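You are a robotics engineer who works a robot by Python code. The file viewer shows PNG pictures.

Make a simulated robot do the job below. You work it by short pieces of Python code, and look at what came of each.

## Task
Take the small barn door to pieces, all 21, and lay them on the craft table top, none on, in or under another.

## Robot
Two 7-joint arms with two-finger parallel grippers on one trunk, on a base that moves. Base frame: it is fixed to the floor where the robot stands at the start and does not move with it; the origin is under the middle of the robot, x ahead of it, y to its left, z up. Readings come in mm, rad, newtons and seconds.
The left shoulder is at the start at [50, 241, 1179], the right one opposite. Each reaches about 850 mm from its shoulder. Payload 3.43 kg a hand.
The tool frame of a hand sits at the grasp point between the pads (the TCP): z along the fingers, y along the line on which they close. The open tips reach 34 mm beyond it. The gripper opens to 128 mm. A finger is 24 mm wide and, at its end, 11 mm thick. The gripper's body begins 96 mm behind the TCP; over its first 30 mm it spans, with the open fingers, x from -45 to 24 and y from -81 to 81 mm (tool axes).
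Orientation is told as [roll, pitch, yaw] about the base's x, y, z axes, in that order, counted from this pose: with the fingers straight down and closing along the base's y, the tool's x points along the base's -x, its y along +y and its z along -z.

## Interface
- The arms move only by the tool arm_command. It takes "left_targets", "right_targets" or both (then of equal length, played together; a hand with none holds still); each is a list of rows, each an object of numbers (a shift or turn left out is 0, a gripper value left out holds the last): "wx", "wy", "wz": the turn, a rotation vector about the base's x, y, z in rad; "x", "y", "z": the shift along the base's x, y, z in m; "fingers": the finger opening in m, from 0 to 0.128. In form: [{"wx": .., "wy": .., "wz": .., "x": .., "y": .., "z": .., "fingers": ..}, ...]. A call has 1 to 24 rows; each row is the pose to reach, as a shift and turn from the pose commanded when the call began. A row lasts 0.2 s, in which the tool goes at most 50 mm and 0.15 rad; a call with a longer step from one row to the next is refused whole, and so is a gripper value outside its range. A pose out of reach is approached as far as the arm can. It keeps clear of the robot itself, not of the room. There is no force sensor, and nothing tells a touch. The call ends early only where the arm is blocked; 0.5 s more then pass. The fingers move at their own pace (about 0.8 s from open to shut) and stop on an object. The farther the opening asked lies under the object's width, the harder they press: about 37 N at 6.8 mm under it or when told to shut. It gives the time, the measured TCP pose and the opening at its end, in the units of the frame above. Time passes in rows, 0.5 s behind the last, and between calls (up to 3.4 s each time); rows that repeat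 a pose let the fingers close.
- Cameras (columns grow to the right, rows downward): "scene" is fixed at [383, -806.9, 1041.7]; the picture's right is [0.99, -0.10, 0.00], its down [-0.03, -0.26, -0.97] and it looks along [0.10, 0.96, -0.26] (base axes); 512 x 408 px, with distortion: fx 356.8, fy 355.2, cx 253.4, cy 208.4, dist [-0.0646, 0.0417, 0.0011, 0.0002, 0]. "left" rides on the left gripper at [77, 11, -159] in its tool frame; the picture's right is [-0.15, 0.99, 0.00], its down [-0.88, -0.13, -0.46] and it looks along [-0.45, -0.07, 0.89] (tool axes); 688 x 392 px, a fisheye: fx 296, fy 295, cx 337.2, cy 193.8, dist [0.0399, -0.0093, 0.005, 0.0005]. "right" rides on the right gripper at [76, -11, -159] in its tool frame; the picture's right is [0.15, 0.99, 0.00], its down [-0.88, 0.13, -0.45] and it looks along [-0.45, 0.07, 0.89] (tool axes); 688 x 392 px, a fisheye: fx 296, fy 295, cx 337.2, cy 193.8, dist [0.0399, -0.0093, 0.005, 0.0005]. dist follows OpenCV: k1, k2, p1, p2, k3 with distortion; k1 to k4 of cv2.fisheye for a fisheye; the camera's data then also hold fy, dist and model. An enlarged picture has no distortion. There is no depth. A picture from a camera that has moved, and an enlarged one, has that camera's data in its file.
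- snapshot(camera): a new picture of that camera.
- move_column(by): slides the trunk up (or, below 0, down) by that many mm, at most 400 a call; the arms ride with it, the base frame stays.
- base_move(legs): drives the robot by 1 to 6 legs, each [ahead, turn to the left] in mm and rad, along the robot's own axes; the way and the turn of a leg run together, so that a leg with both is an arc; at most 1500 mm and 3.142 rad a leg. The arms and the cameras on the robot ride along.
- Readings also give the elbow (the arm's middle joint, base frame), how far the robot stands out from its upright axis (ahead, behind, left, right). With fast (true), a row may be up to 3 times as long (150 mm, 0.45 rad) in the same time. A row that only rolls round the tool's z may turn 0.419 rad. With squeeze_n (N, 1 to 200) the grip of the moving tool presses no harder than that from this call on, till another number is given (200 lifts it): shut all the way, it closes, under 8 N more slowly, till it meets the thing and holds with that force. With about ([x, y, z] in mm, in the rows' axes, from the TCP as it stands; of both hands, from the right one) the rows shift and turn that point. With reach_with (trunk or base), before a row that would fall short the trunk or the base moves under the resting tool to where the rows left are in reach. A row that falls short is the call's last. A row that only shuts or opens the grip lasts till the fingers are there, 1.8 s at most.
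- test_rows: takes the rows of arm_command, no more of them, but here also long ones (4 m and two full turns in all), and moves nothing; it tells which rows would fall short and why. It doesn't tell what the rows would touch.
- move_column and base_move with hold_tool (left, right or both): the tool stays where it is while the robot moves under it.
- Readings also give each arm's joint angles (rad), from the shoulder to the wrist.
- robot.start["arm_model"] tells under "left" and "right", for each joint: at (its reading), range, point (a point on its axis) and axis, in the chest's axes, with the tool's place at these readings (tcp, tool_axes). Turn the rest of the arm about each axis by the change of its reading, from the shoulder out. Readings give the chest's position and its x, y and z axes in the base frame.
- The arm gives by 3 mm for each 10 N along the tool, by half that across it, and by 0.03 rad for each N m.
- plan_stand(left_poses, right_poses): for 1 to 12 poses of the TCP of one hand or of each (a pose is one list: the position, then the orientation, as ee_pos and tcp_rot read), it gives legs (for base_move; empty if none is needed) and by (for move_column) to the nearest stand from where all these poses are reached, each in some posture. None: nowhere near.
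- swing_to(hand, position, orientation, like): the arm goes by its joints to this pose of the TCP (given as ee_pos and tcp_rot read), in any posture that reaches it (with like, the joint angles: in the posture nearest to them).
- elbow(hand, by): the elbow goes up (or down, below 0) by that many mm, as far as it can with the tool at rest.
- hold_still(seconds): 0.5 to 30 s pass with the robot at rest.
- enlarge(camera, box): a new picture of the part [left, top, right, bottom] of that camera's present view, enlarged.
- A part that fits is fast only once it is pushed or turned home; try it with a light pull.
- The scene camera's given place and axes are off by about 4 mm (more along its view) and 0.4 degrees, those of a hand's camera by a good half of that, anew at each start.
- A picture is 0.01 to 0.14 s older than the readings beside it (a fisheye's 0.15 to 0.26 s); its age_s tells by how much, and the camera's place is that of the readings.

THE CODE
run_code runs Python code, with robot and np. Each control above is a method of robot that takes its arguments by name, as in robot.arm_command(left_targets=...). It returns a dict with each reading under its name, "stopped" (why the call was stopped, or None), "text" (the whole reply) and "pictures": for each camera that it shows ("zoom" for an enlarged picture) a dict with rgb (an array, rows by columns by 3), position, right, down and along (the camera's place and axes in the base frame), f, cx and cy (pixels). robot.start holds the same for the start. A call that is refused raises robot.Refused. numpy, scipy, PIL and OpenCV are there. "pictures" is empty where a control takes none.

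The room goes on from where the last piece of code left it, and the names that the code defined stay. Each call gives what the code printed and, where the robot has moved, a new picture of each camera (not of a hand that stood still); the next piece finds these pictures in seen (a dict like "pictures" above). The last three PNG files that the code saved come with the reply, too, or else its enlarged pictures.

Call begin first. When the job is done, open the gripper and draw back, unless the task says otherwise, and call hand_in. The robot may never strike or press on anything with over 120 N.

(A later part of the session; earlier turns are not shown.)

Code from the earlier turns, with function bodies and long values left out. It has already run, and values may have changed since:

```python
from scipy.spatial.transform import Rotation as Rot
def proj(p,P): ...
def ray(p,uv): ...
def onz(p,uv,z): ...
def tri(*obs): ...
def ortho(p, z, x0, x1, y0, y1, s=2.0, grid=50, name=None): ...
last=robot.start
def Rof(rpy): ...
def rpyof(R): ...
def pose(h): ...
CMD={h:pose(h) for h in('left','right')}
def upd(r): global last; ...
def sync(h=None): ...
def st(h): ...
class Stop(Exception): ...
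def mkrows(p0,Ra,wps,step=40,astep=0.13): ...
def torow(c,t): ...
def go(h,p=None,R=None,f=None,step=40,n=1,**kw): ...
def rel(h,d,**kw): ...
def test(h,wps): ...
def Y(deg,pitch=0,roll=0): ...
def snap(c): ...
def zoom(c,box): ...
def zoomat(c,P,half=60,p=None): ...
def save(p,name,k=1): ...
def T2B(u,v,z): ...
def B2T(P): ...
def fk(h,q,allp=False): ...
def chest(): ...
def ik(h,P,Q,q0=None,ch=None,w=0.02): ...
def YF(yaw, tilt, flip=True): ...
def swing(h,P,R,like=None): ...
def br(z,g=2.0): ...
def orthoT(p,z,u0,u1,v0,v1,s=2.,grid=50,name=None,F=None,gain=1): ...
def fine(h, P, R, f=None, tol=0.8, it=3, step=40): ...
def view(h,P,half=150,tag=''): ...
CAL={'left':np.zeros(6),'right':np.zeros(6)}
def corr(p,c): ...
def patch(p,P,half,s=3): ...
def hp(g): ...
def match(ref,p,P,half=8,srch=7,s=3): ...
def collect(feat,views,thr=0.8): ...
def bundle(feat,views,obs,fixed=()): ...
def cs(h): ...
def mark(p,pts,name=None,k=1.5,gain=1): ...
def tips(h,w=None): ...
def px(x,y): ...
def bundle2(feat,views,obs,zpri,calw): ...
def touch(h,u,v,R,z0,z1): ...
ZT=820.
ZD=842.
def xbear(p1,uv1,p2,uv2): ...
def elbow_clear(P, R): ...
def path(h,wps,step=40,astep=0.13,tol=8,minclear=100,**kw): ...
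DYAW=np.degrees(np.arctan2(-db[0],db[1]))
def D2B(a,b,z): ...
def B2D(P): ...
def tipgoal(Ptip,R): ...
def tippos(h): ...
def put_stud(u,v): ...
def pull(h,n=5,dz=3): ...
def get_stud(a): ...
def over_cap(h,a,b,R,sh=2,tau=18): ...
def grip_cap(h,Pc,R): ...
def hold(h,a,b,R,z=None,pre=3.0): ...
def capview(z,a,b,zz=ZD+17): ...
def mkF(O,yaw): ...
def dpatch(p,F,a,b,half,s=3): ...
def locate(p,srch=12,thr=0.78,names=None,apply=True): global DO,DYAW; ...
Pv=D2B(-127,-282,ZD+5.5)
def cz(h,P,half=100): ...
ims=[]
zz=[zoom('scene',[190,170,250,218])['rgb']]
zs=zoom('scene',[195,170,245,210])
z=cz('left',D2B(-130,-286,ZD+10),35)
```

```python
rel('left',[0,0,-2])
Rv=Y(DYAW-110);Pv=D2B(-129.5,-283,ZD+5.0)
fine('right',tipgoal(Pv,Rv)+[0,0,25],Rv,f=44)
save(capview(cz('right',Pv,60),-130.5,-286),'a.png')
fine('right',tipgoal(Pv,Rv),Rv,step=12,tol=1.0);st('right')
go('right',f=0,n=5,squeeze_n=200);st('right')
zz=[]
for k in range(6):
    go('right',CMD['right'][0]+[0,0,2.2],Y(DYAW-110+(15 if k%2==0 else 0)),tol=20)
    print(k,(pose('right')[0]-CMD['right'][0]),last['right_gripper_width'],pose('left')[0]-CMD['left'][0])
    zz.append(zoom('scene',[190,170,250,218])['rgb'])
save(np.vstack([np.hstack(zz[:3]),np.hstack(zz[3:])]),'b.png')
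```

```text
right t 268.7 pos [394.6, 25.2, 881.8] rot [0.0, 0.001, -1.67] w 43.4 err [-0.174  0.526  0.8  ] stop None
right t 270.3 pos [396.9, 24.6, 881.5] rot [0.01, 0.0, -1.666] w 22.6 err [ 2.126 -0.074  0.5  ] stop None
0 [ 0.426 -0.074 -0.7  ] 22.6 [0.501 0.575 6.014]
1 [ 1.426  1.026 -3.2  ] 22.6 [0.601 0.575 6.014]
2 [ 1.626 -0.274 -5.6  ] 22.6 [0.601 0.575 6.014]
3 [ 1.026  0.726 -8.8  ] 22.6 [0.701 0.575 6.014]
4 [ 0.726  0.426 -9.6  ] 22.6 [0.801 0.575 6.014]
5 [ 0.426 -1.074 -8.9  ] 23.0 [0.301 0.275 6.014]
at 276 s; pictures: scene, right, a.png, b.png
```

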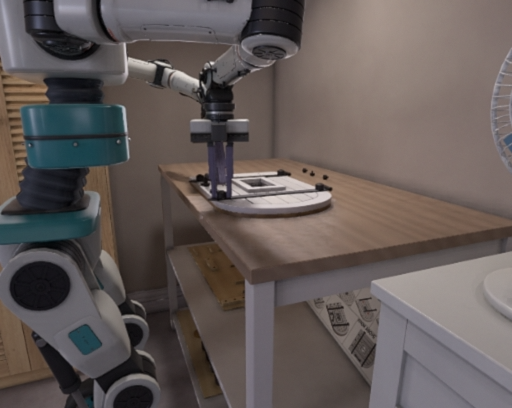

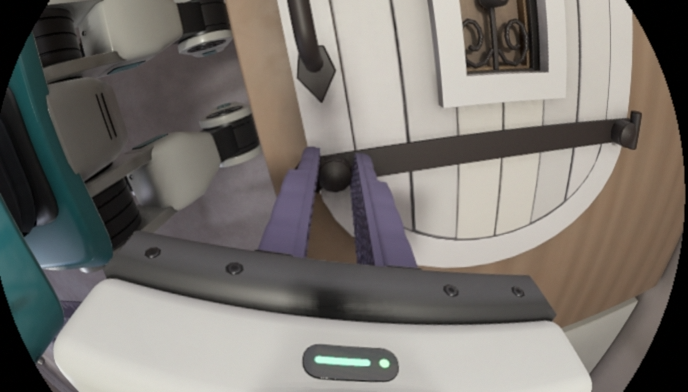

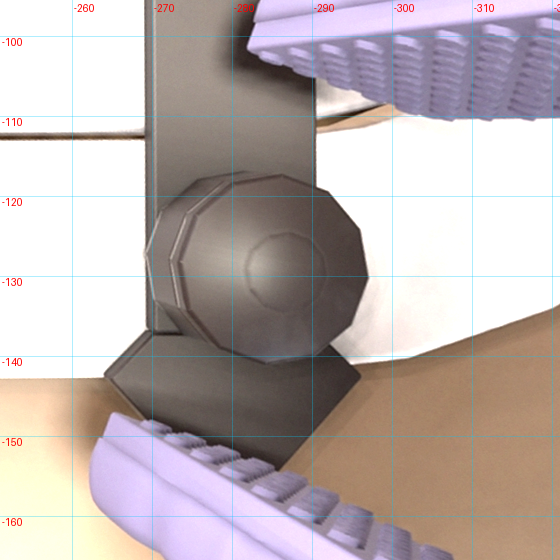

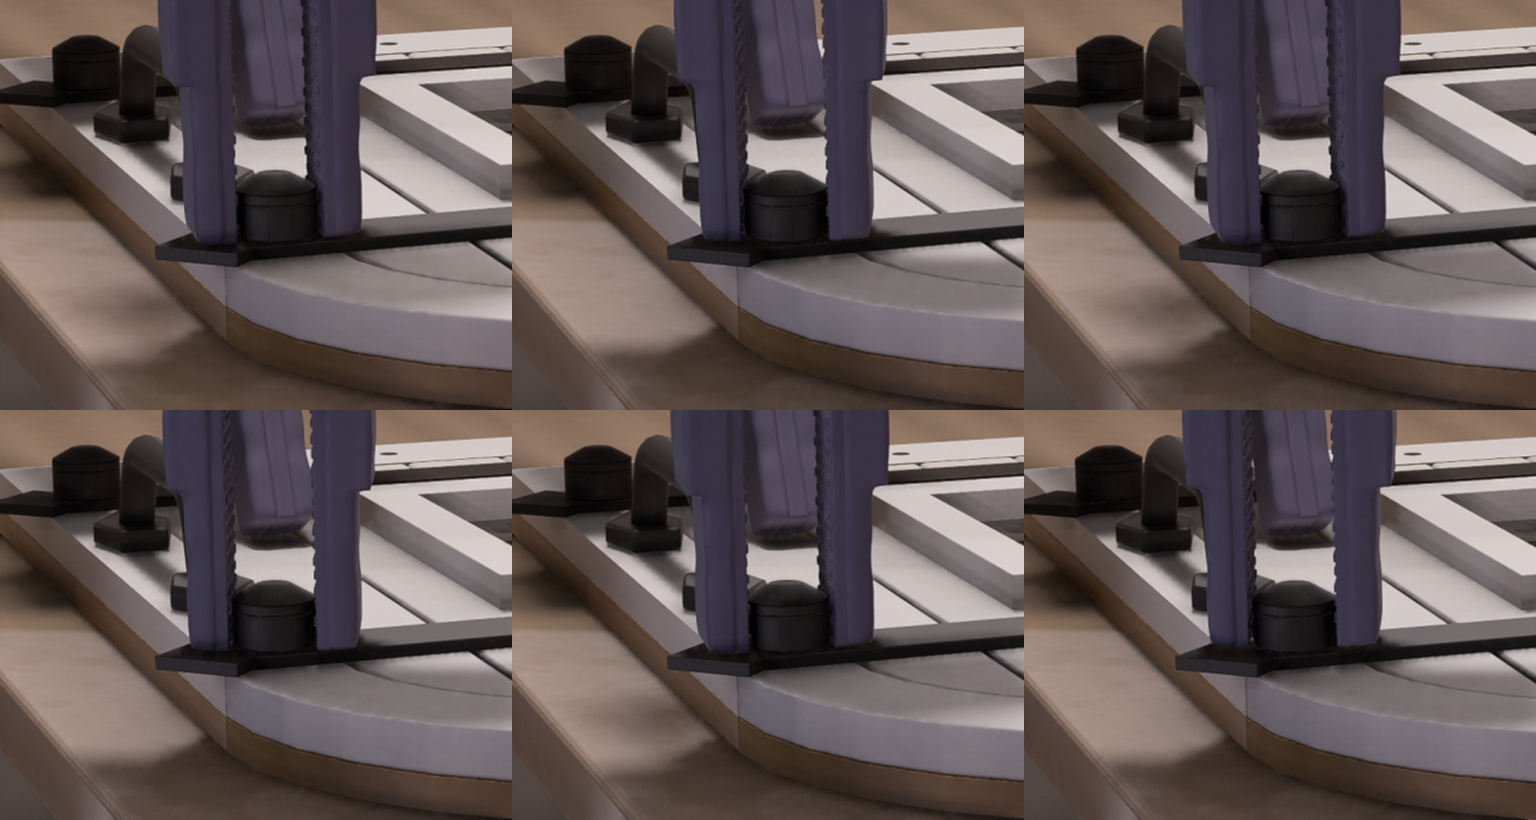

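```python
rel('right',[0,0,-9],step=4,tol=15);go('right',f=44,n=3);st('right')
def capzoom(): 
    upd(robot.hold_still(seconds=0.5));return zoom('scene',[198,175,246,213])['rgb']
Pv=D2B(-129.5,-283,ZD+5.5)
def stroke(h,Pv,y0,y1,rise=1.0):
    fine(h,tipgoal(Pv,Y(y0)),Y(y0),step=12,tol=1.0,it=2)
    go(h,f=0,n=4,squeeze_n=200);w=last[h+'_gripper_width']
    go(h,CMD[h][0]+[0,0,rise],Y((y0+y1)/2),astep=0.14);e1=pose(h)[0]-CMD[h][0]
    go(h,CMD[h][0]+[0,0,rise],Y(y1),astep=0.14)
    print('w',w,last[h+'_gripper_width'],'err',e1,pose(h)[0]-CMD[h][0],np.degrees(Rot.from_matrix(pose(h)[1]@CMD[h][1].T).as_rotvec()))
go('right',tipgoal(Pv,Rv)+[0,0,30],Y(DYAW-105));c0=capzoom()
go('right',R=Y(DYAW-195));go('right',R=Y(DYAW-255));print(last['right_joint angles'])
stroke('right',Pv,DYAW-255,DYAW-15)
go('right',f=44,n=3);go('right',tipgoal(Pv,Rv)+[0,0,30]);go('right',R=Y(DYAW-105));c1=capzoom()
save(np.hstack([c0,c1]),'a.png',1.8)
```

```text
right t 277.9 pos [394.2, 23.6, 883.4] rot [0.003, -0.005, -1.666] w 43.5 err [-0.574 -1.074 -1.8  ] stop None
[1.443, 0.536, -1.613, 2.131, -1.723, 1.536, 2.929]
w 23.0 22.9 err [-0.874 -3.974 -0.9  ] [ 3.626 -4.974 -1.9  ] [-0.234 -0.456 -0.35 ]
at 300 s; pictures: scene, right, a.png
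```

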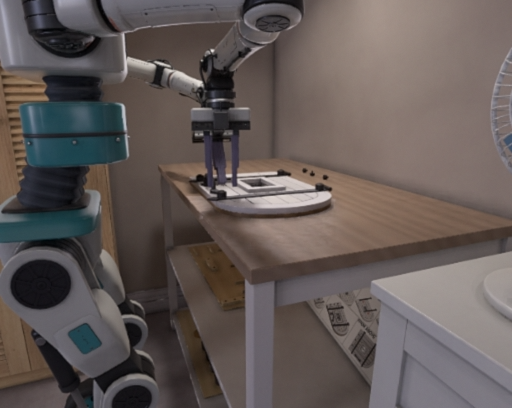

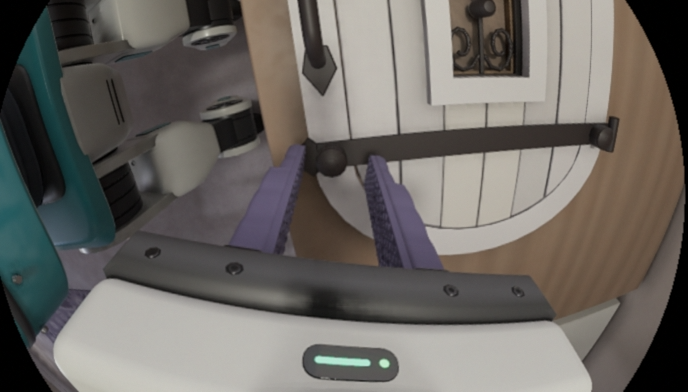

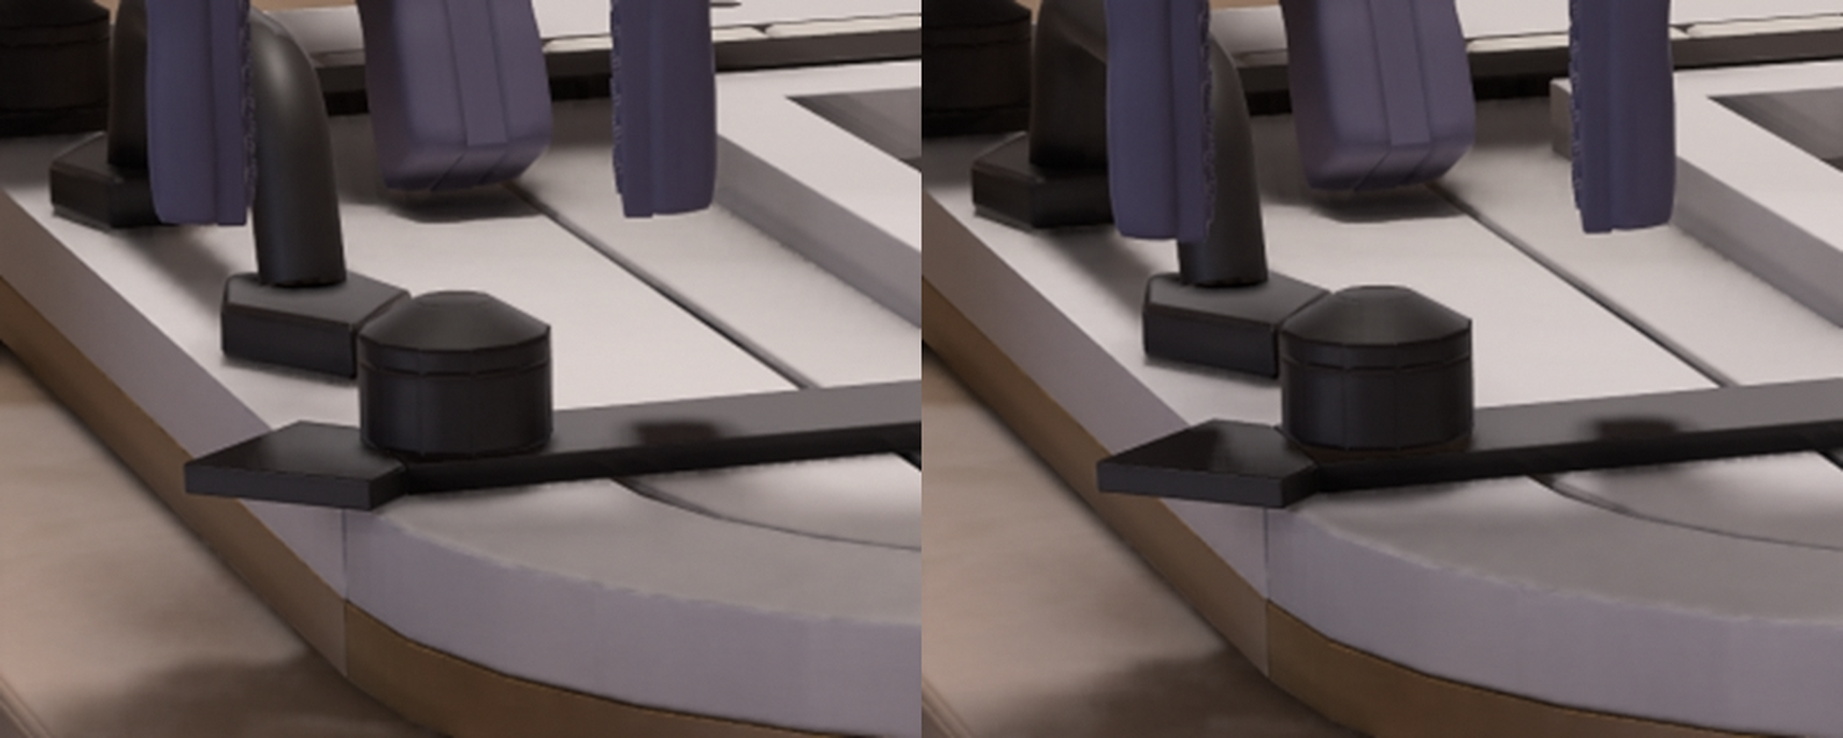

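```python
def turn(h,y0,y1,dz=0,P=None,deg=20):
    # pure roll about vertical tool axis, split so that one call stays under 170 deg
    n=int(np.ceil(abs(y1-y0)/160));P0=CMD[h][0].copy();P1=np.array(P,float) if P is not None else P0+[0,0,dz]
    for i in range(1,n+1):
        mv=np.linalg.norm(P1-P0)>1e-6
        go(h,P0+(P1-P0)*i/n,Y(y0+(y1-y0)*i/n),astep=0.145 if mv else np.radians(deg),tol=12,minclear=95)
class Cap: pass
def stroke(c,test=True,span=None):
    h=c.h;y0,y1=c.y0,c.y0+(span or c.span)
    P=np.r_[c.xy,c.z0+34+min(c.turned/360*1.0,c.maxrise)]
    if abs(c.y-y0)>1: turn(h,c.y,y0)
    fine(h,P,Y(y0),step=12,tol=0.8,it=2);p0=pose(h)[0];sync(h);CMD[h]=(CMD[h][0],Y(y0))
    go(h,f=0,n=4,squeeze_n=c.sq);w=last[h+'_gripper_width'];E=[pose(h)[0]];
    if not 21<w<24.6: raise Stop(f'grip width {w}')
    rel(h,[0,0,0.8])
    ys=[y0,(y0+y1)/2,y1]
    for a,b in zip(ys,ys[1:]): turn(h,a,b,deg=c.deg);E.append(pose(h)[0])
    c.y=y1;c.turned+=y1-y0
    # centre estimate: p = C - d*xhat
    A=np.vstack([np.c_[np.eye(2),-Y(y)[:2,0]] for y in ys]);s=np.linalg.lstsq(A,np.concatenate([e[:2] for e in E]),rcond=None)[0]
    d=s[:2]-c.xy;c.xy=c.xy+np.clip(d,-3,3)*0.8
    w2=last[h+'_gripper_width'];free=False;dz=None
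    if w2<21: raise Stop(f'lost the cap {w2}')
    if test:
        z0=pose(h)[0][2];rel(h,[0,0,5],n=2,tol=15);dz=pose(h)[0][2]-z0;free=dz>2.8
    print(f'turns {c.turned/360:.2f} w {w} {w2} shift {d.round(1)} off {s[2]:.1f} ez {E[-1][2]-p0[2]:.1f} lift {dz}')
    if free: return True
    if test: rel(h,[0,0,-5.5],n=1,tol=15)
    go(h,f=38,n=2);return False
c=Cap();c.h='right';c.xy=Pv[:2]+[0.9,-3.5];c.z0=ZD+5.5;c.turned=415;c.maxrise=4;c.y=DYAW-105;c.y0=DYAW-240;c.span=270;c.sq=200;c.deg=20
for k in range(3):
    if stroke(c):break
save(capzoom(),'a.png',1.8)
```

```text
turns 1.90 w 22.9 22.9 shift [ 0.2 -0.4] off 0.4 ez 1.1 lift 0.0
turns 2.65 w 22.6 22.6 shift [-0.3  0.3] off -0.7 ez 1.1 lift 0.0
turns 3.40 w 22.9 22.9 shift [-0.7  0.2] off -0.2 ez 1.0 lift 0.10000000000002274
at 336 s; pictures: scene, right, a.png
```

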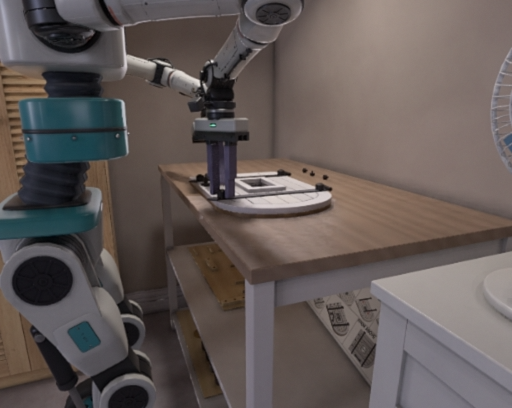

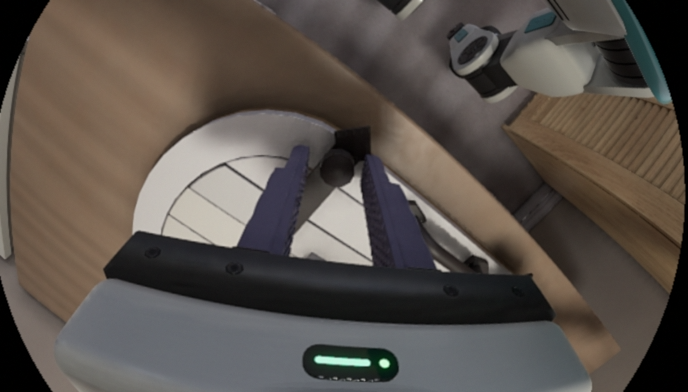

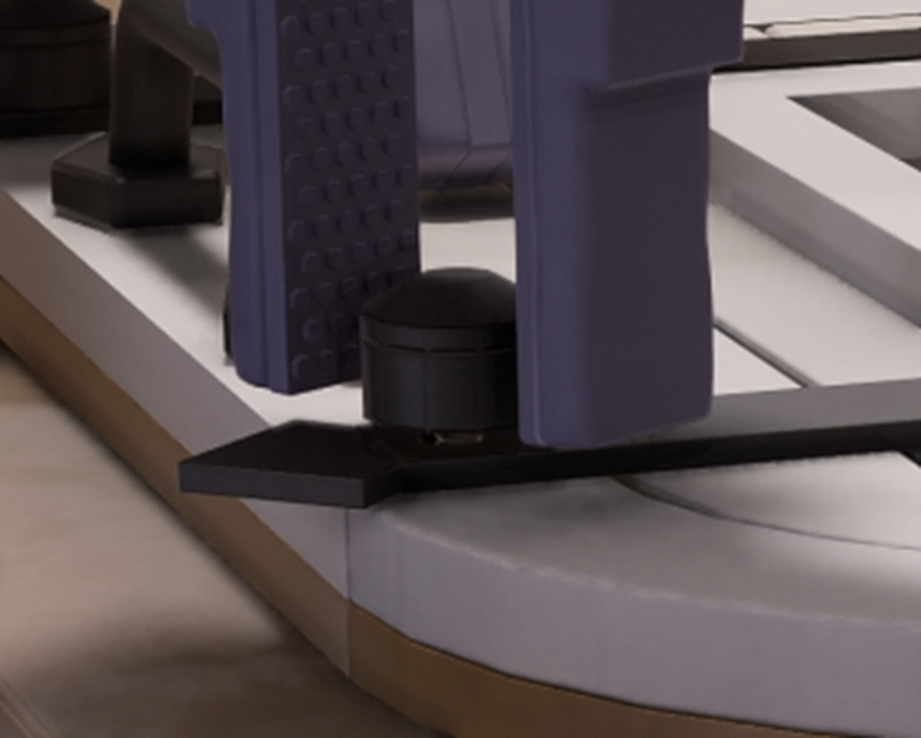

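```python
c.maxrise=8
for k in range(7):
    fr=stroke(c)
    if fr:break
print(fr,last['trunk travel left (down, up)']);st('left')
save(capzoom(),'a.png',1.8)
```

```text
turns 4.15 w 23.0 23.0 shift [ 0.4 -0.5] off 1.0 ez 0.7 lift 5.699999999999932
True [-367.0, 34.0]
left t 348.0 pos [396.7, 197.7, 878.6] rot [0.009, -0.441, -1.319] w 0.0 err [ 1.001 -0.125  4.714] stop None
at 349 s; pictures: scene, right, a.png
```

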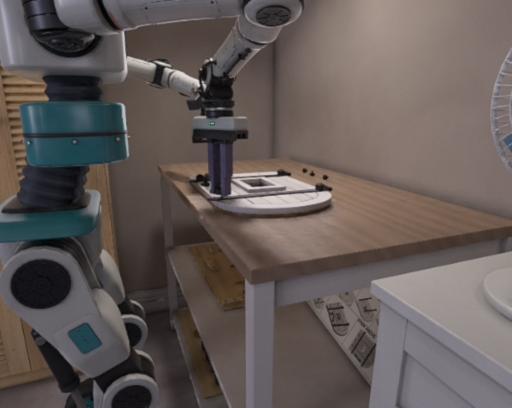

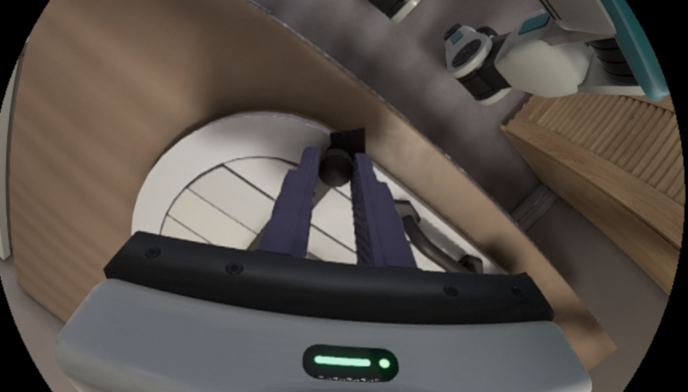

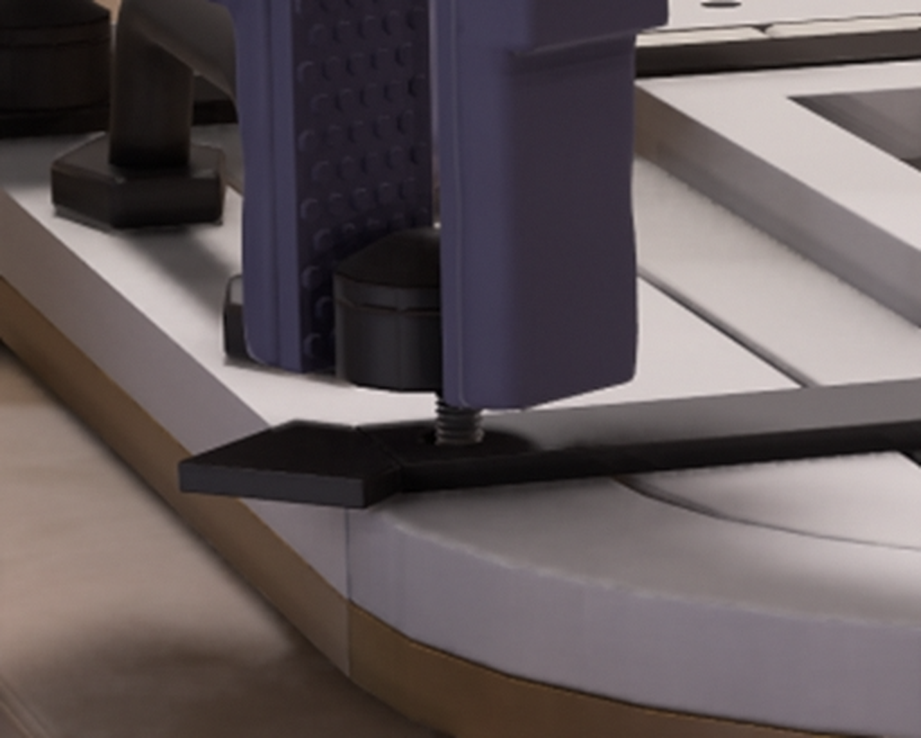

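```python
def setdown(h,P,R,fopen,hover=45,back=50,press=0.5):
    # P: TCP goal with the thing just touching
    go(h,P+[0,0,hover],R,tol=25,step=30,minclear=95);fine(h,P+[0,0,8],R,step=20,it=2);sync(h);go(h,P-[0,0,press],R,step=4);st(h)
    go(h,f=fopen,n=4);rel(h,[0,0,back],step=20,tol=25);sync(h)
rel('right',[0,0,40],step=20);sync('right')
R=Y(-20);setdown('right',T2B(60,215,ZT+34+1.2),R,45)
save(zoom('scene',[190,165,300,245]),'a.png',2)
```

```text
right t 354.3 pos [428.3, -95.1, 855.2] rot [-0.003, -0.002, -0.351] w 23.0 err [-0.009  0.697  0.5  ] stop None
at 357 s; pictures: scene, right, a.png
```

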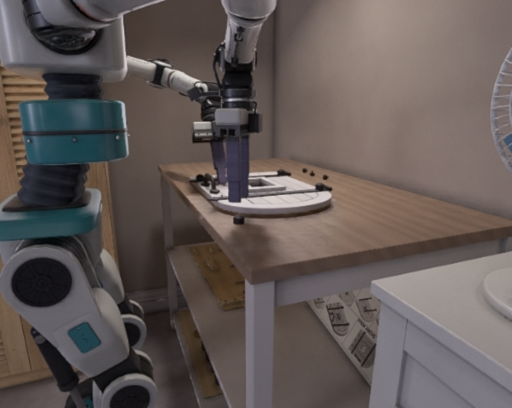

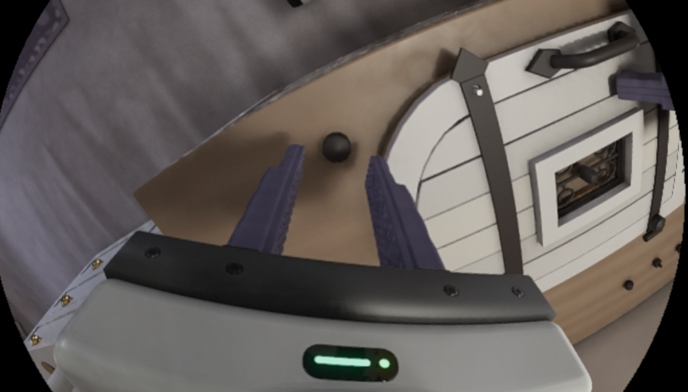

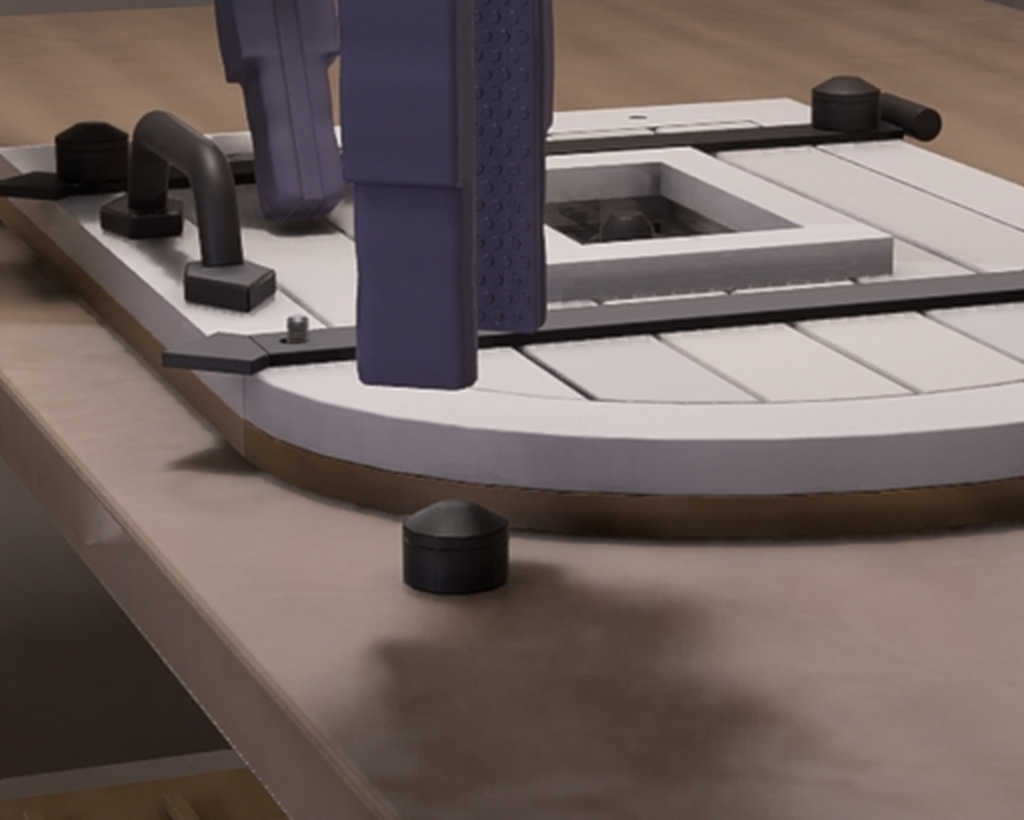

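```python
rel('right',[0,0,50],tol=25)
Rv=Y(DYAW-105);Pv=D2B(130.5,-286,ZD+13.2)
go('right',tipgoal(Pv,Rv)+[0,0,70],Rv,f=40,tol=25)
fine('right',tipgoal(Pv,Rv)+[0,0,18],Rv,f=40);st('right');print(last['right_joint angles'],last['trunk travel left (down, up)'])
save(capview(cz('right',Pv,60),130.5,-286),'a.png')
save(zoom('scene',[296,162,344,200]),'b.png',2)
```

```text
right t 362.8 pos [646.4, 85.9, 908.9] rot [0.006, 0.004, -1.584] w 40.0 err [-0.793 -1.175  1.7  ] stop None
[1.567, 0.166, -1.805, 0.902, -1.429, 1.377, -0.56] [-372.0, 29.0]
at 363 s; pictures: scene, right, a.png, b.png
```

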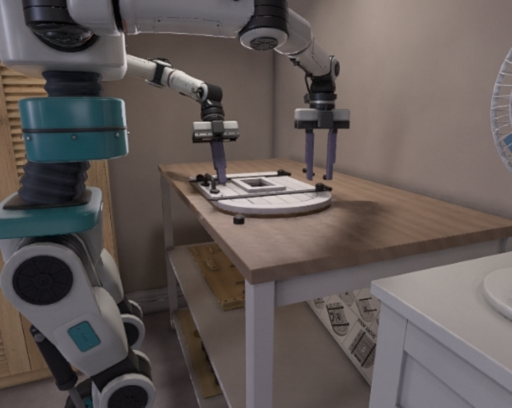

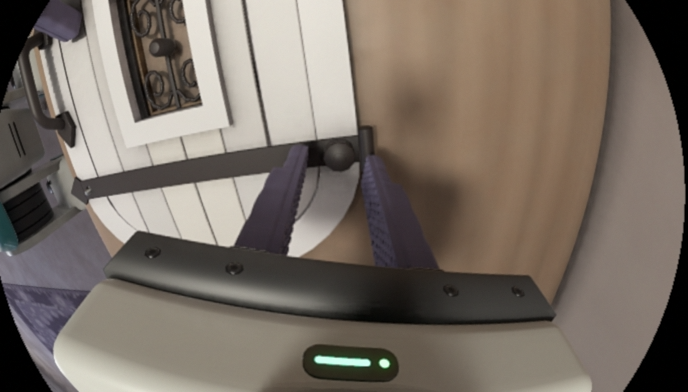

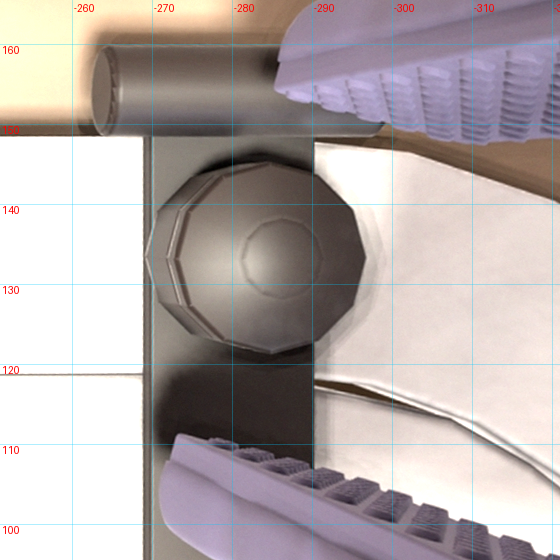

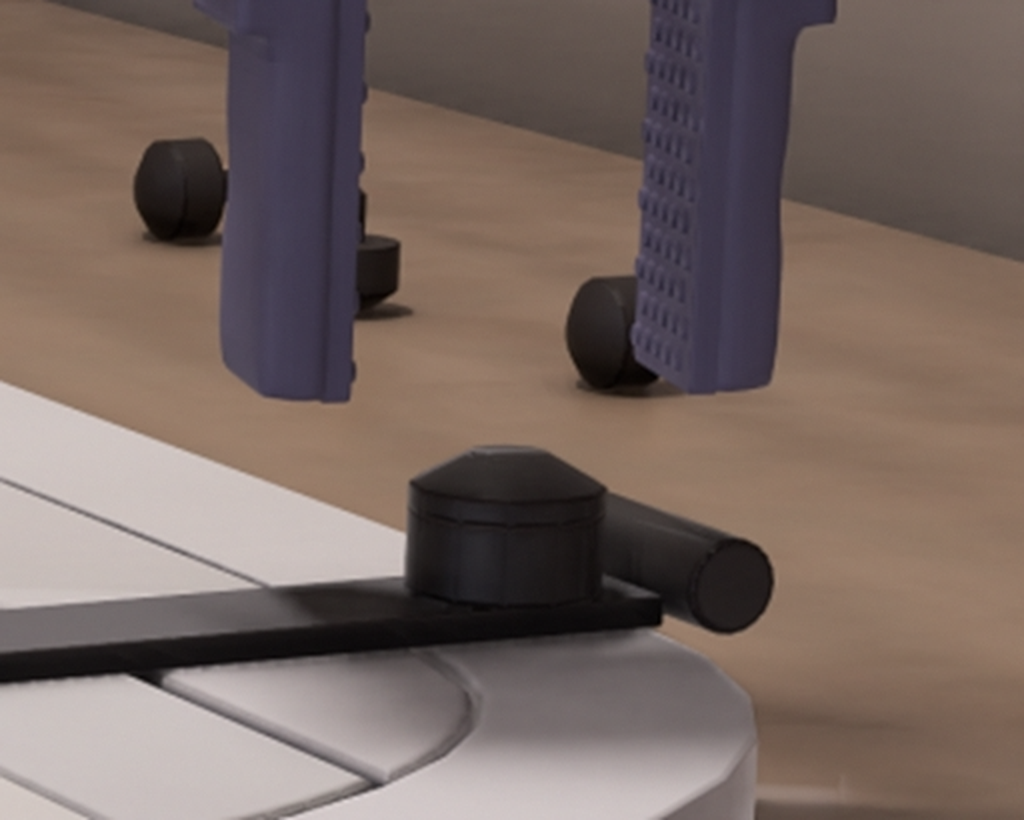

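```python
Pv=D2B(133.3,-284.5,ZD+13.2);zz=[]
for dz in (7,4,2):
    fine('right',tipgoal(Pv,Rv)+[0,0,dz],Rv,step=10,it=2);upd(robot.hold_still(seconds=0.5));st('right')
    zz.append(zoom('scene',[300,166,340,198])['rgb'])
save(np.hstack(zz),'a.png',1.25)
```

```text
right t 365.6 pos [649.2, 88.9, 896.5] rot [0.002, 0.002, -1.58] w 40.0 err [-0.326 -0.33   0.3  ] stop None
right t 368.0 pos [647.6, 90.5, 894.5] rot [-0.002, -0.003, -1.581] w 40.0 err [-1.926  1.27   1.3  ] stop None
right t 370.3 pos [649.9, 89.7, 890.7] rot [0.001, -0.005, -1.582] w 40.0 err [ 0.374  0.47  -0.5  ] stop None
at 370 s; pictures: scene, right, a.png
```

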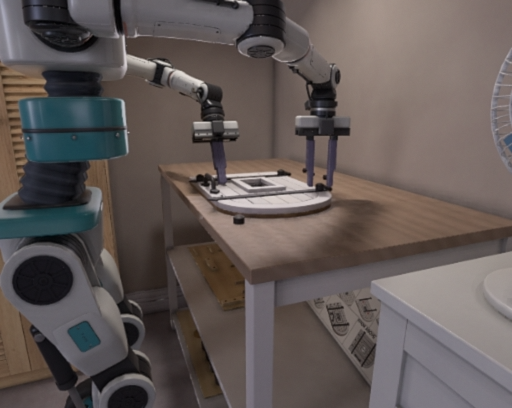

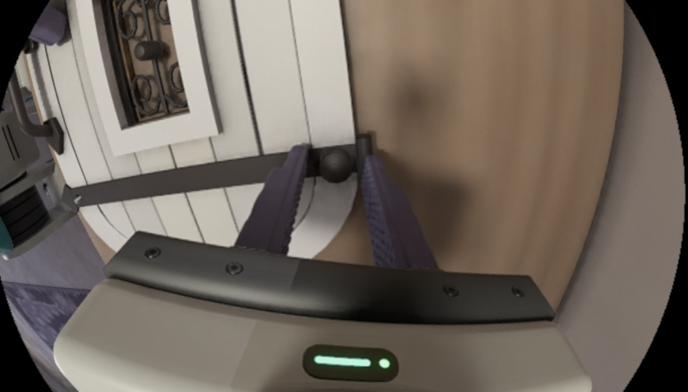

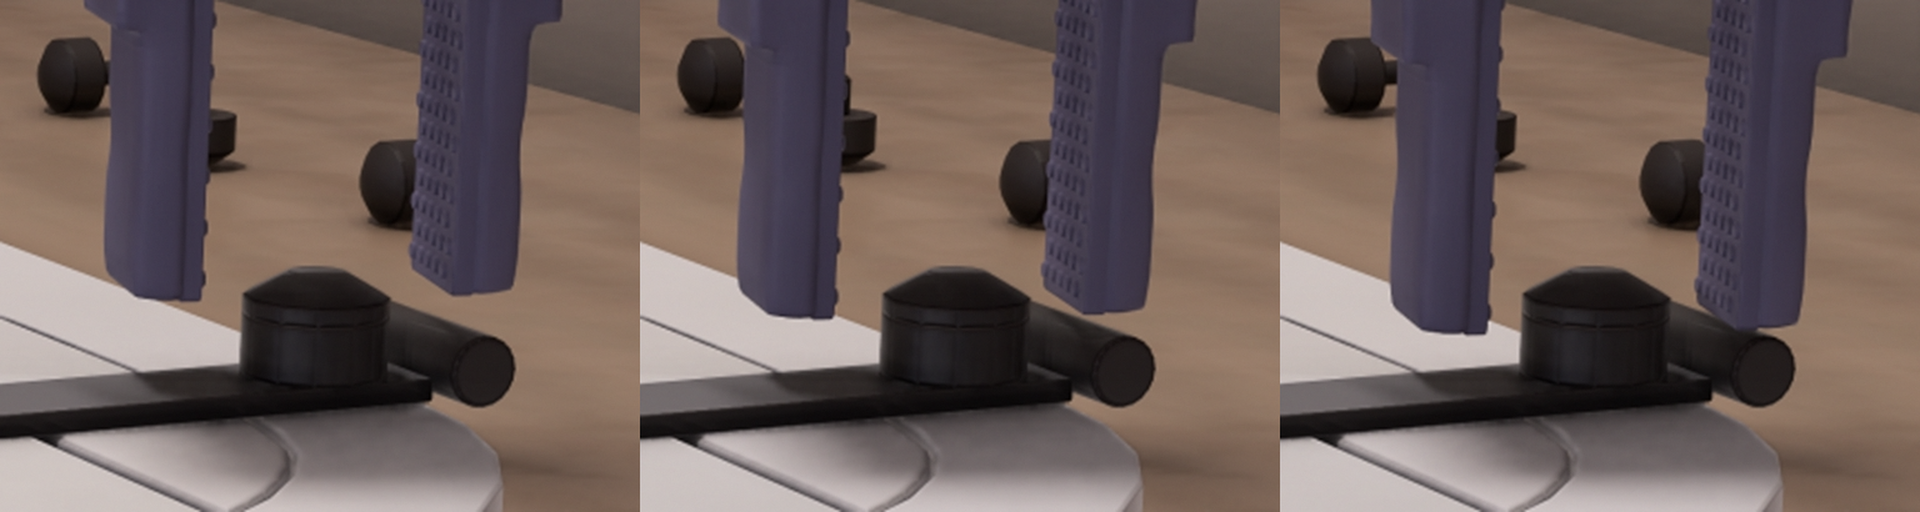

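```python
def stroke(c,test=True,span=None):
    h=c.h;y0,y1=c.y0,c.y0+(span or c.span)
    P=np.r_[c.xy,c.z+min(c.turned/360,c.maxrise)]
    go(h,P+[0,0,c.clear],minclear=95)
    if abs(c.y-y0)>1: turn(h,c.y,y0)
    go(h,P,Y(y0),n=2,minclear=95);p0=pose(h)[0];off=p0[:2]-P[:2]
    go(h,f=0,n=4,squeeze_n=c.sq,minclear=95);w=last[h+'_gripper_width'];E=[pose(h)[0]];
    if not 21<w<24.6: raise Stop(f'grip width {w}')
    rel(h,[0,0,1.2],minclear=95)
    ys=[y0,(y0+y1)/2,y1]
    for a,b in zip(ys,ys[1:]): turn(h,a,b,deg=c.deg);E.append(pose(h)[0])
    c.y=y1;c.turned+=y1-y0
    A=np.vstack([np.c_[np.eye(2),-Y(y)[:2,0]] for y in ys]);s=np.linalg.lstsq(A,np.concatenate([e[:2] for e in E]),rcond=None)[0]
    d=s[:2]-c.xy;c.xy=c.xy+np.clip(d,-3,3)*0.6
    w2=last[h+'_gripper_width'];free=False;dz=None
    if w2<21: raise Stop(f'lost the cap {w2}')
    if test:
        z0=pose(h)[0][2];rel(h,[0,0,5],n=2,tol=15,minclear=95);dz=round(pose(h)[0][2]-z0,1);free=dz>2.8
    print(f'turns {c.turned/360:.2f} w {w} {w2} start err {(p0-P).round(1)} shift {d.round(1)} off {s[2]:.1f} ez {E[-1][2]-p0[2]:.1f} lift {dz}')
    if free: return True
    if test: rel(h,[0,0,-5.5],n=1,tol=15,minclear=95)
    go(h,f=36,n=2,minclear=95);return False
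c=Cap();c.h='right';c.xy=Pv[:2].copy();c.z=890.2;c.turned=0;c.maxrise=0;c.clear=3;c.y=DYAW-105;c.y0=DYAW-285;c.span=300;c.sq=200;c.deg=18
def sz(): upd(robot.hold_still(seconds=0.5));return zoom('scene',[300,166,340,198])['rgb']
stroke(c,False);rel('right',[0,0,3]);turn('right',c.y,DYAW-105);c.y=DYAW-105
save(np.hstack([zz[-1],sz()]),'a.png',1.8)
```

```text
turns 0.83 w 22.1 22.1 start err [-0.  -0.3  0.8] shift [ 0.7 -0.7] off -0.1 ez 1.8 lift None
at 384 s; pictures: scene, right, a.png
```

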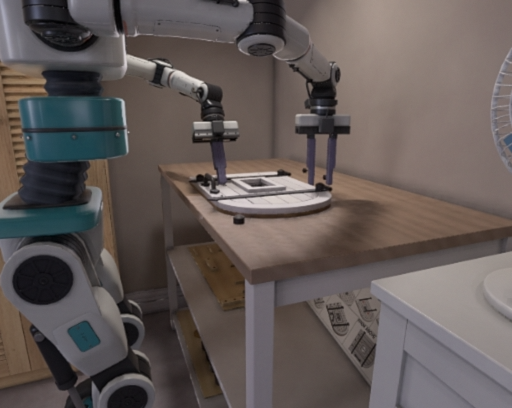

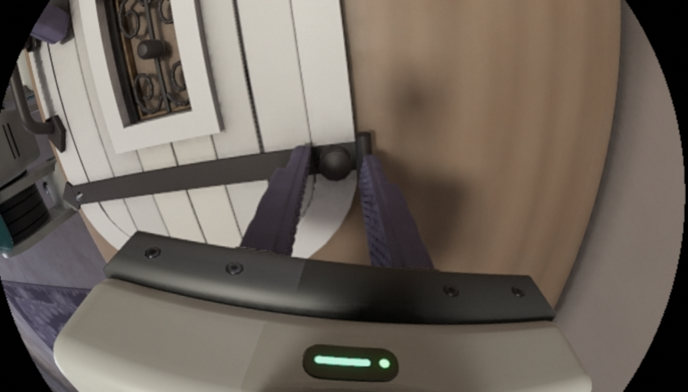

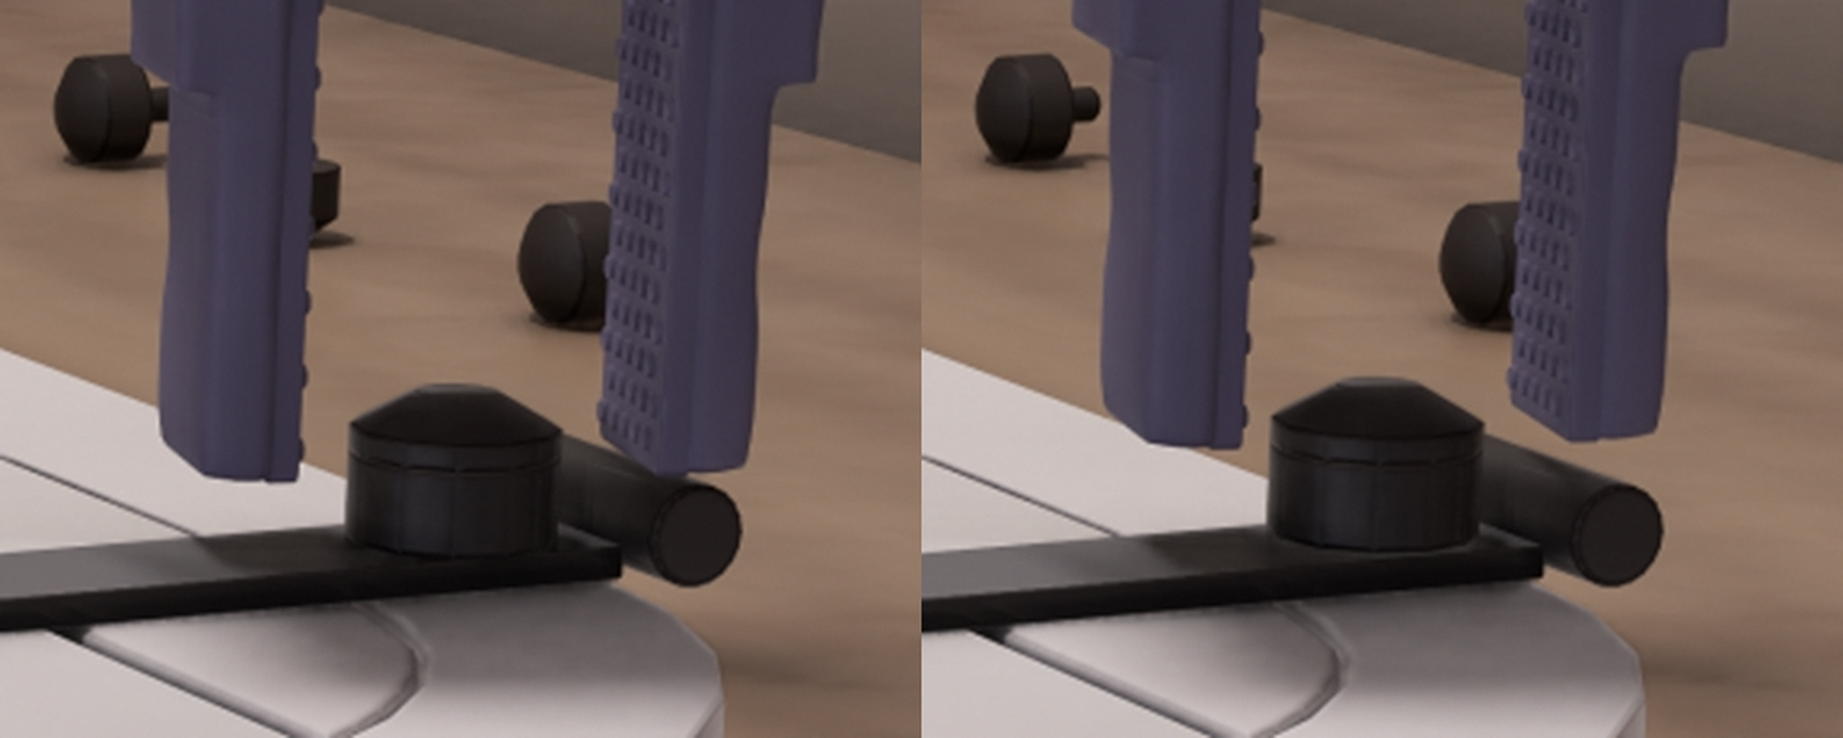

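```python
c.z=890.8
for k in range(5):
    fr=stroke(c,test=c.turned+300>1150)
    if fr:break
print(fr);save(sz(),'a.png',1.8)
```

```text
turns 1.67 w 22.6 22.4 start err [ 0.9 -0.8  0.5] shift [ 0.  -0.3] off -1.3 ez 1.5 lift None
turns 2.50 w 22.4 22.4 start err [-0.5 -0.9  0.5] shift [-0.  -0.6] off -0.6 ez 1.6 lift None
turns 3.33 w 22.8 22.8 start err [ 0.1 -0.3 -0.4] shift [-0.5 -0.6] off -0.8 ez -0.1 lift 1.3
turns 4.17 w 22.6 22.6 start err [ 0.1 -0.6 -1.2] shift [0.4 0.1] off -0.7 ez 3.9 lift 4.6
True
at 435 s; pictures: scene, right, a.png
```

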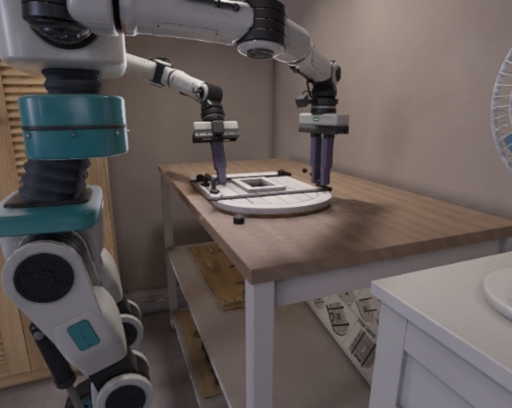

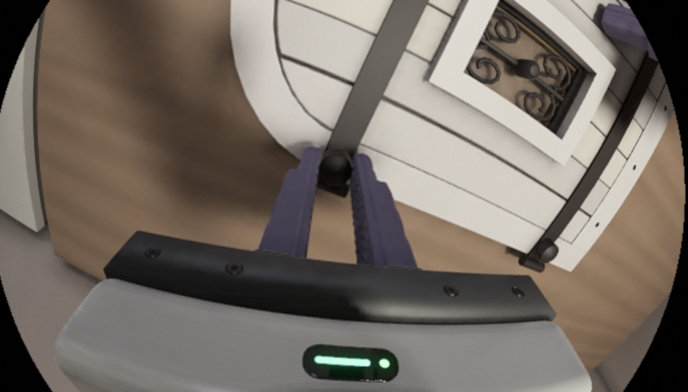

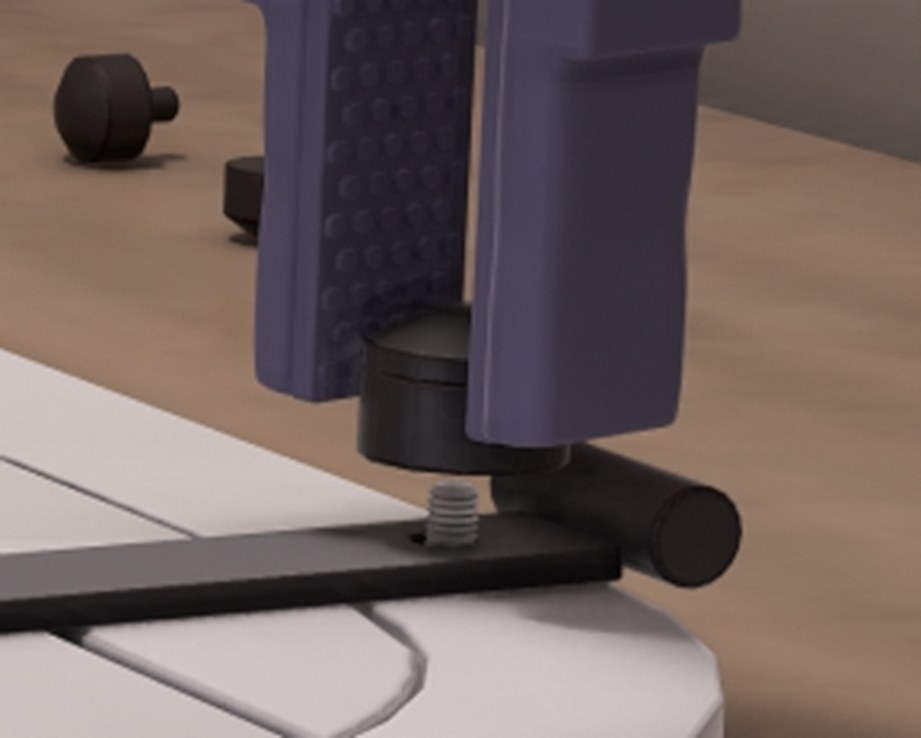

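```python
rel('right',[0,0,40],step=20);sync('right')
setdown('right',T2B(335,215,ZT+34+4.8),Y(0),45)
save(zoom('scene',[280,165,400,255]),'b.png',2)
rel('left',[0,0,70],step=20,tol=25);sync('left')
go('left',T2B(230,600,1010),Y(230),f=110,tol=25);go('left',T2B(230,570,1010),YF(DYAW,0),tol=25);sync('left')
locate(cz('left',D2B(0,-150,ZD),180))
rel('right',[0,0,60],tol=25);go('right',T2B(220,250,970),Y(-70),f=0,tol=25);sync('right')
hold('right',-20,-320,YF(45,25),pre=1.5)
Rv=Y(DYAW+105);Pv=D2B(130.5,-45.5,ZD+15)
go('left',tipgoal(Pv,Rv)+[0,0,70],Y(DYAW+140),f=40,tol=25)
fine('left',tipgoal(Pv,Rv)+[0,0,18],Rv,f=40);st('left');print(last['left_joint angles'],last['trunk travel left (down, up)'])
save(capview(cz('left',Pv,60),130.5,-45.5),'a.png')
save(zoom('scene',[262,150,310,188]),'c.png',2)
```

```text
right t 440.3 pos [692.1, -24.5, 860.2] rot [-0.003, 0.004, 0.004] w 22.6 err [-1.839  0.122  1.9  ] stop None
door shift [-0.389 -0.898] -0.14 ['c0', 'c1', 'j0', 'j6', 'j1', 'j2', 'j3', 'j4', 'j5', 'a1', 'a2', 'a3', 'a5'] [ 0.1  0.1  1.1  0.3 10.6  1.1  0.4  0.9  0.7  0.3  0.5  0.6  0.7]
right t 457.3 pos [498.1, 7.1, 879.6] rot [0.002, 0.441, -2.357] w 0.0 err [-0.88   2.012  3.214] stop None
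left t 463.0 pos [587.1, 318.4, 909.7] rot [0.002, 0.001, 2.084] w 39.8 err [ 0.493 -0.162  0.7  ] stop None
[1.522, 0.291, -1.702, 0.939, -1.522, 1.428, -0.682] [-376.0, 25.0]
at 464 s; pictures: scene, right, left, b.png, a.png, c.png
```

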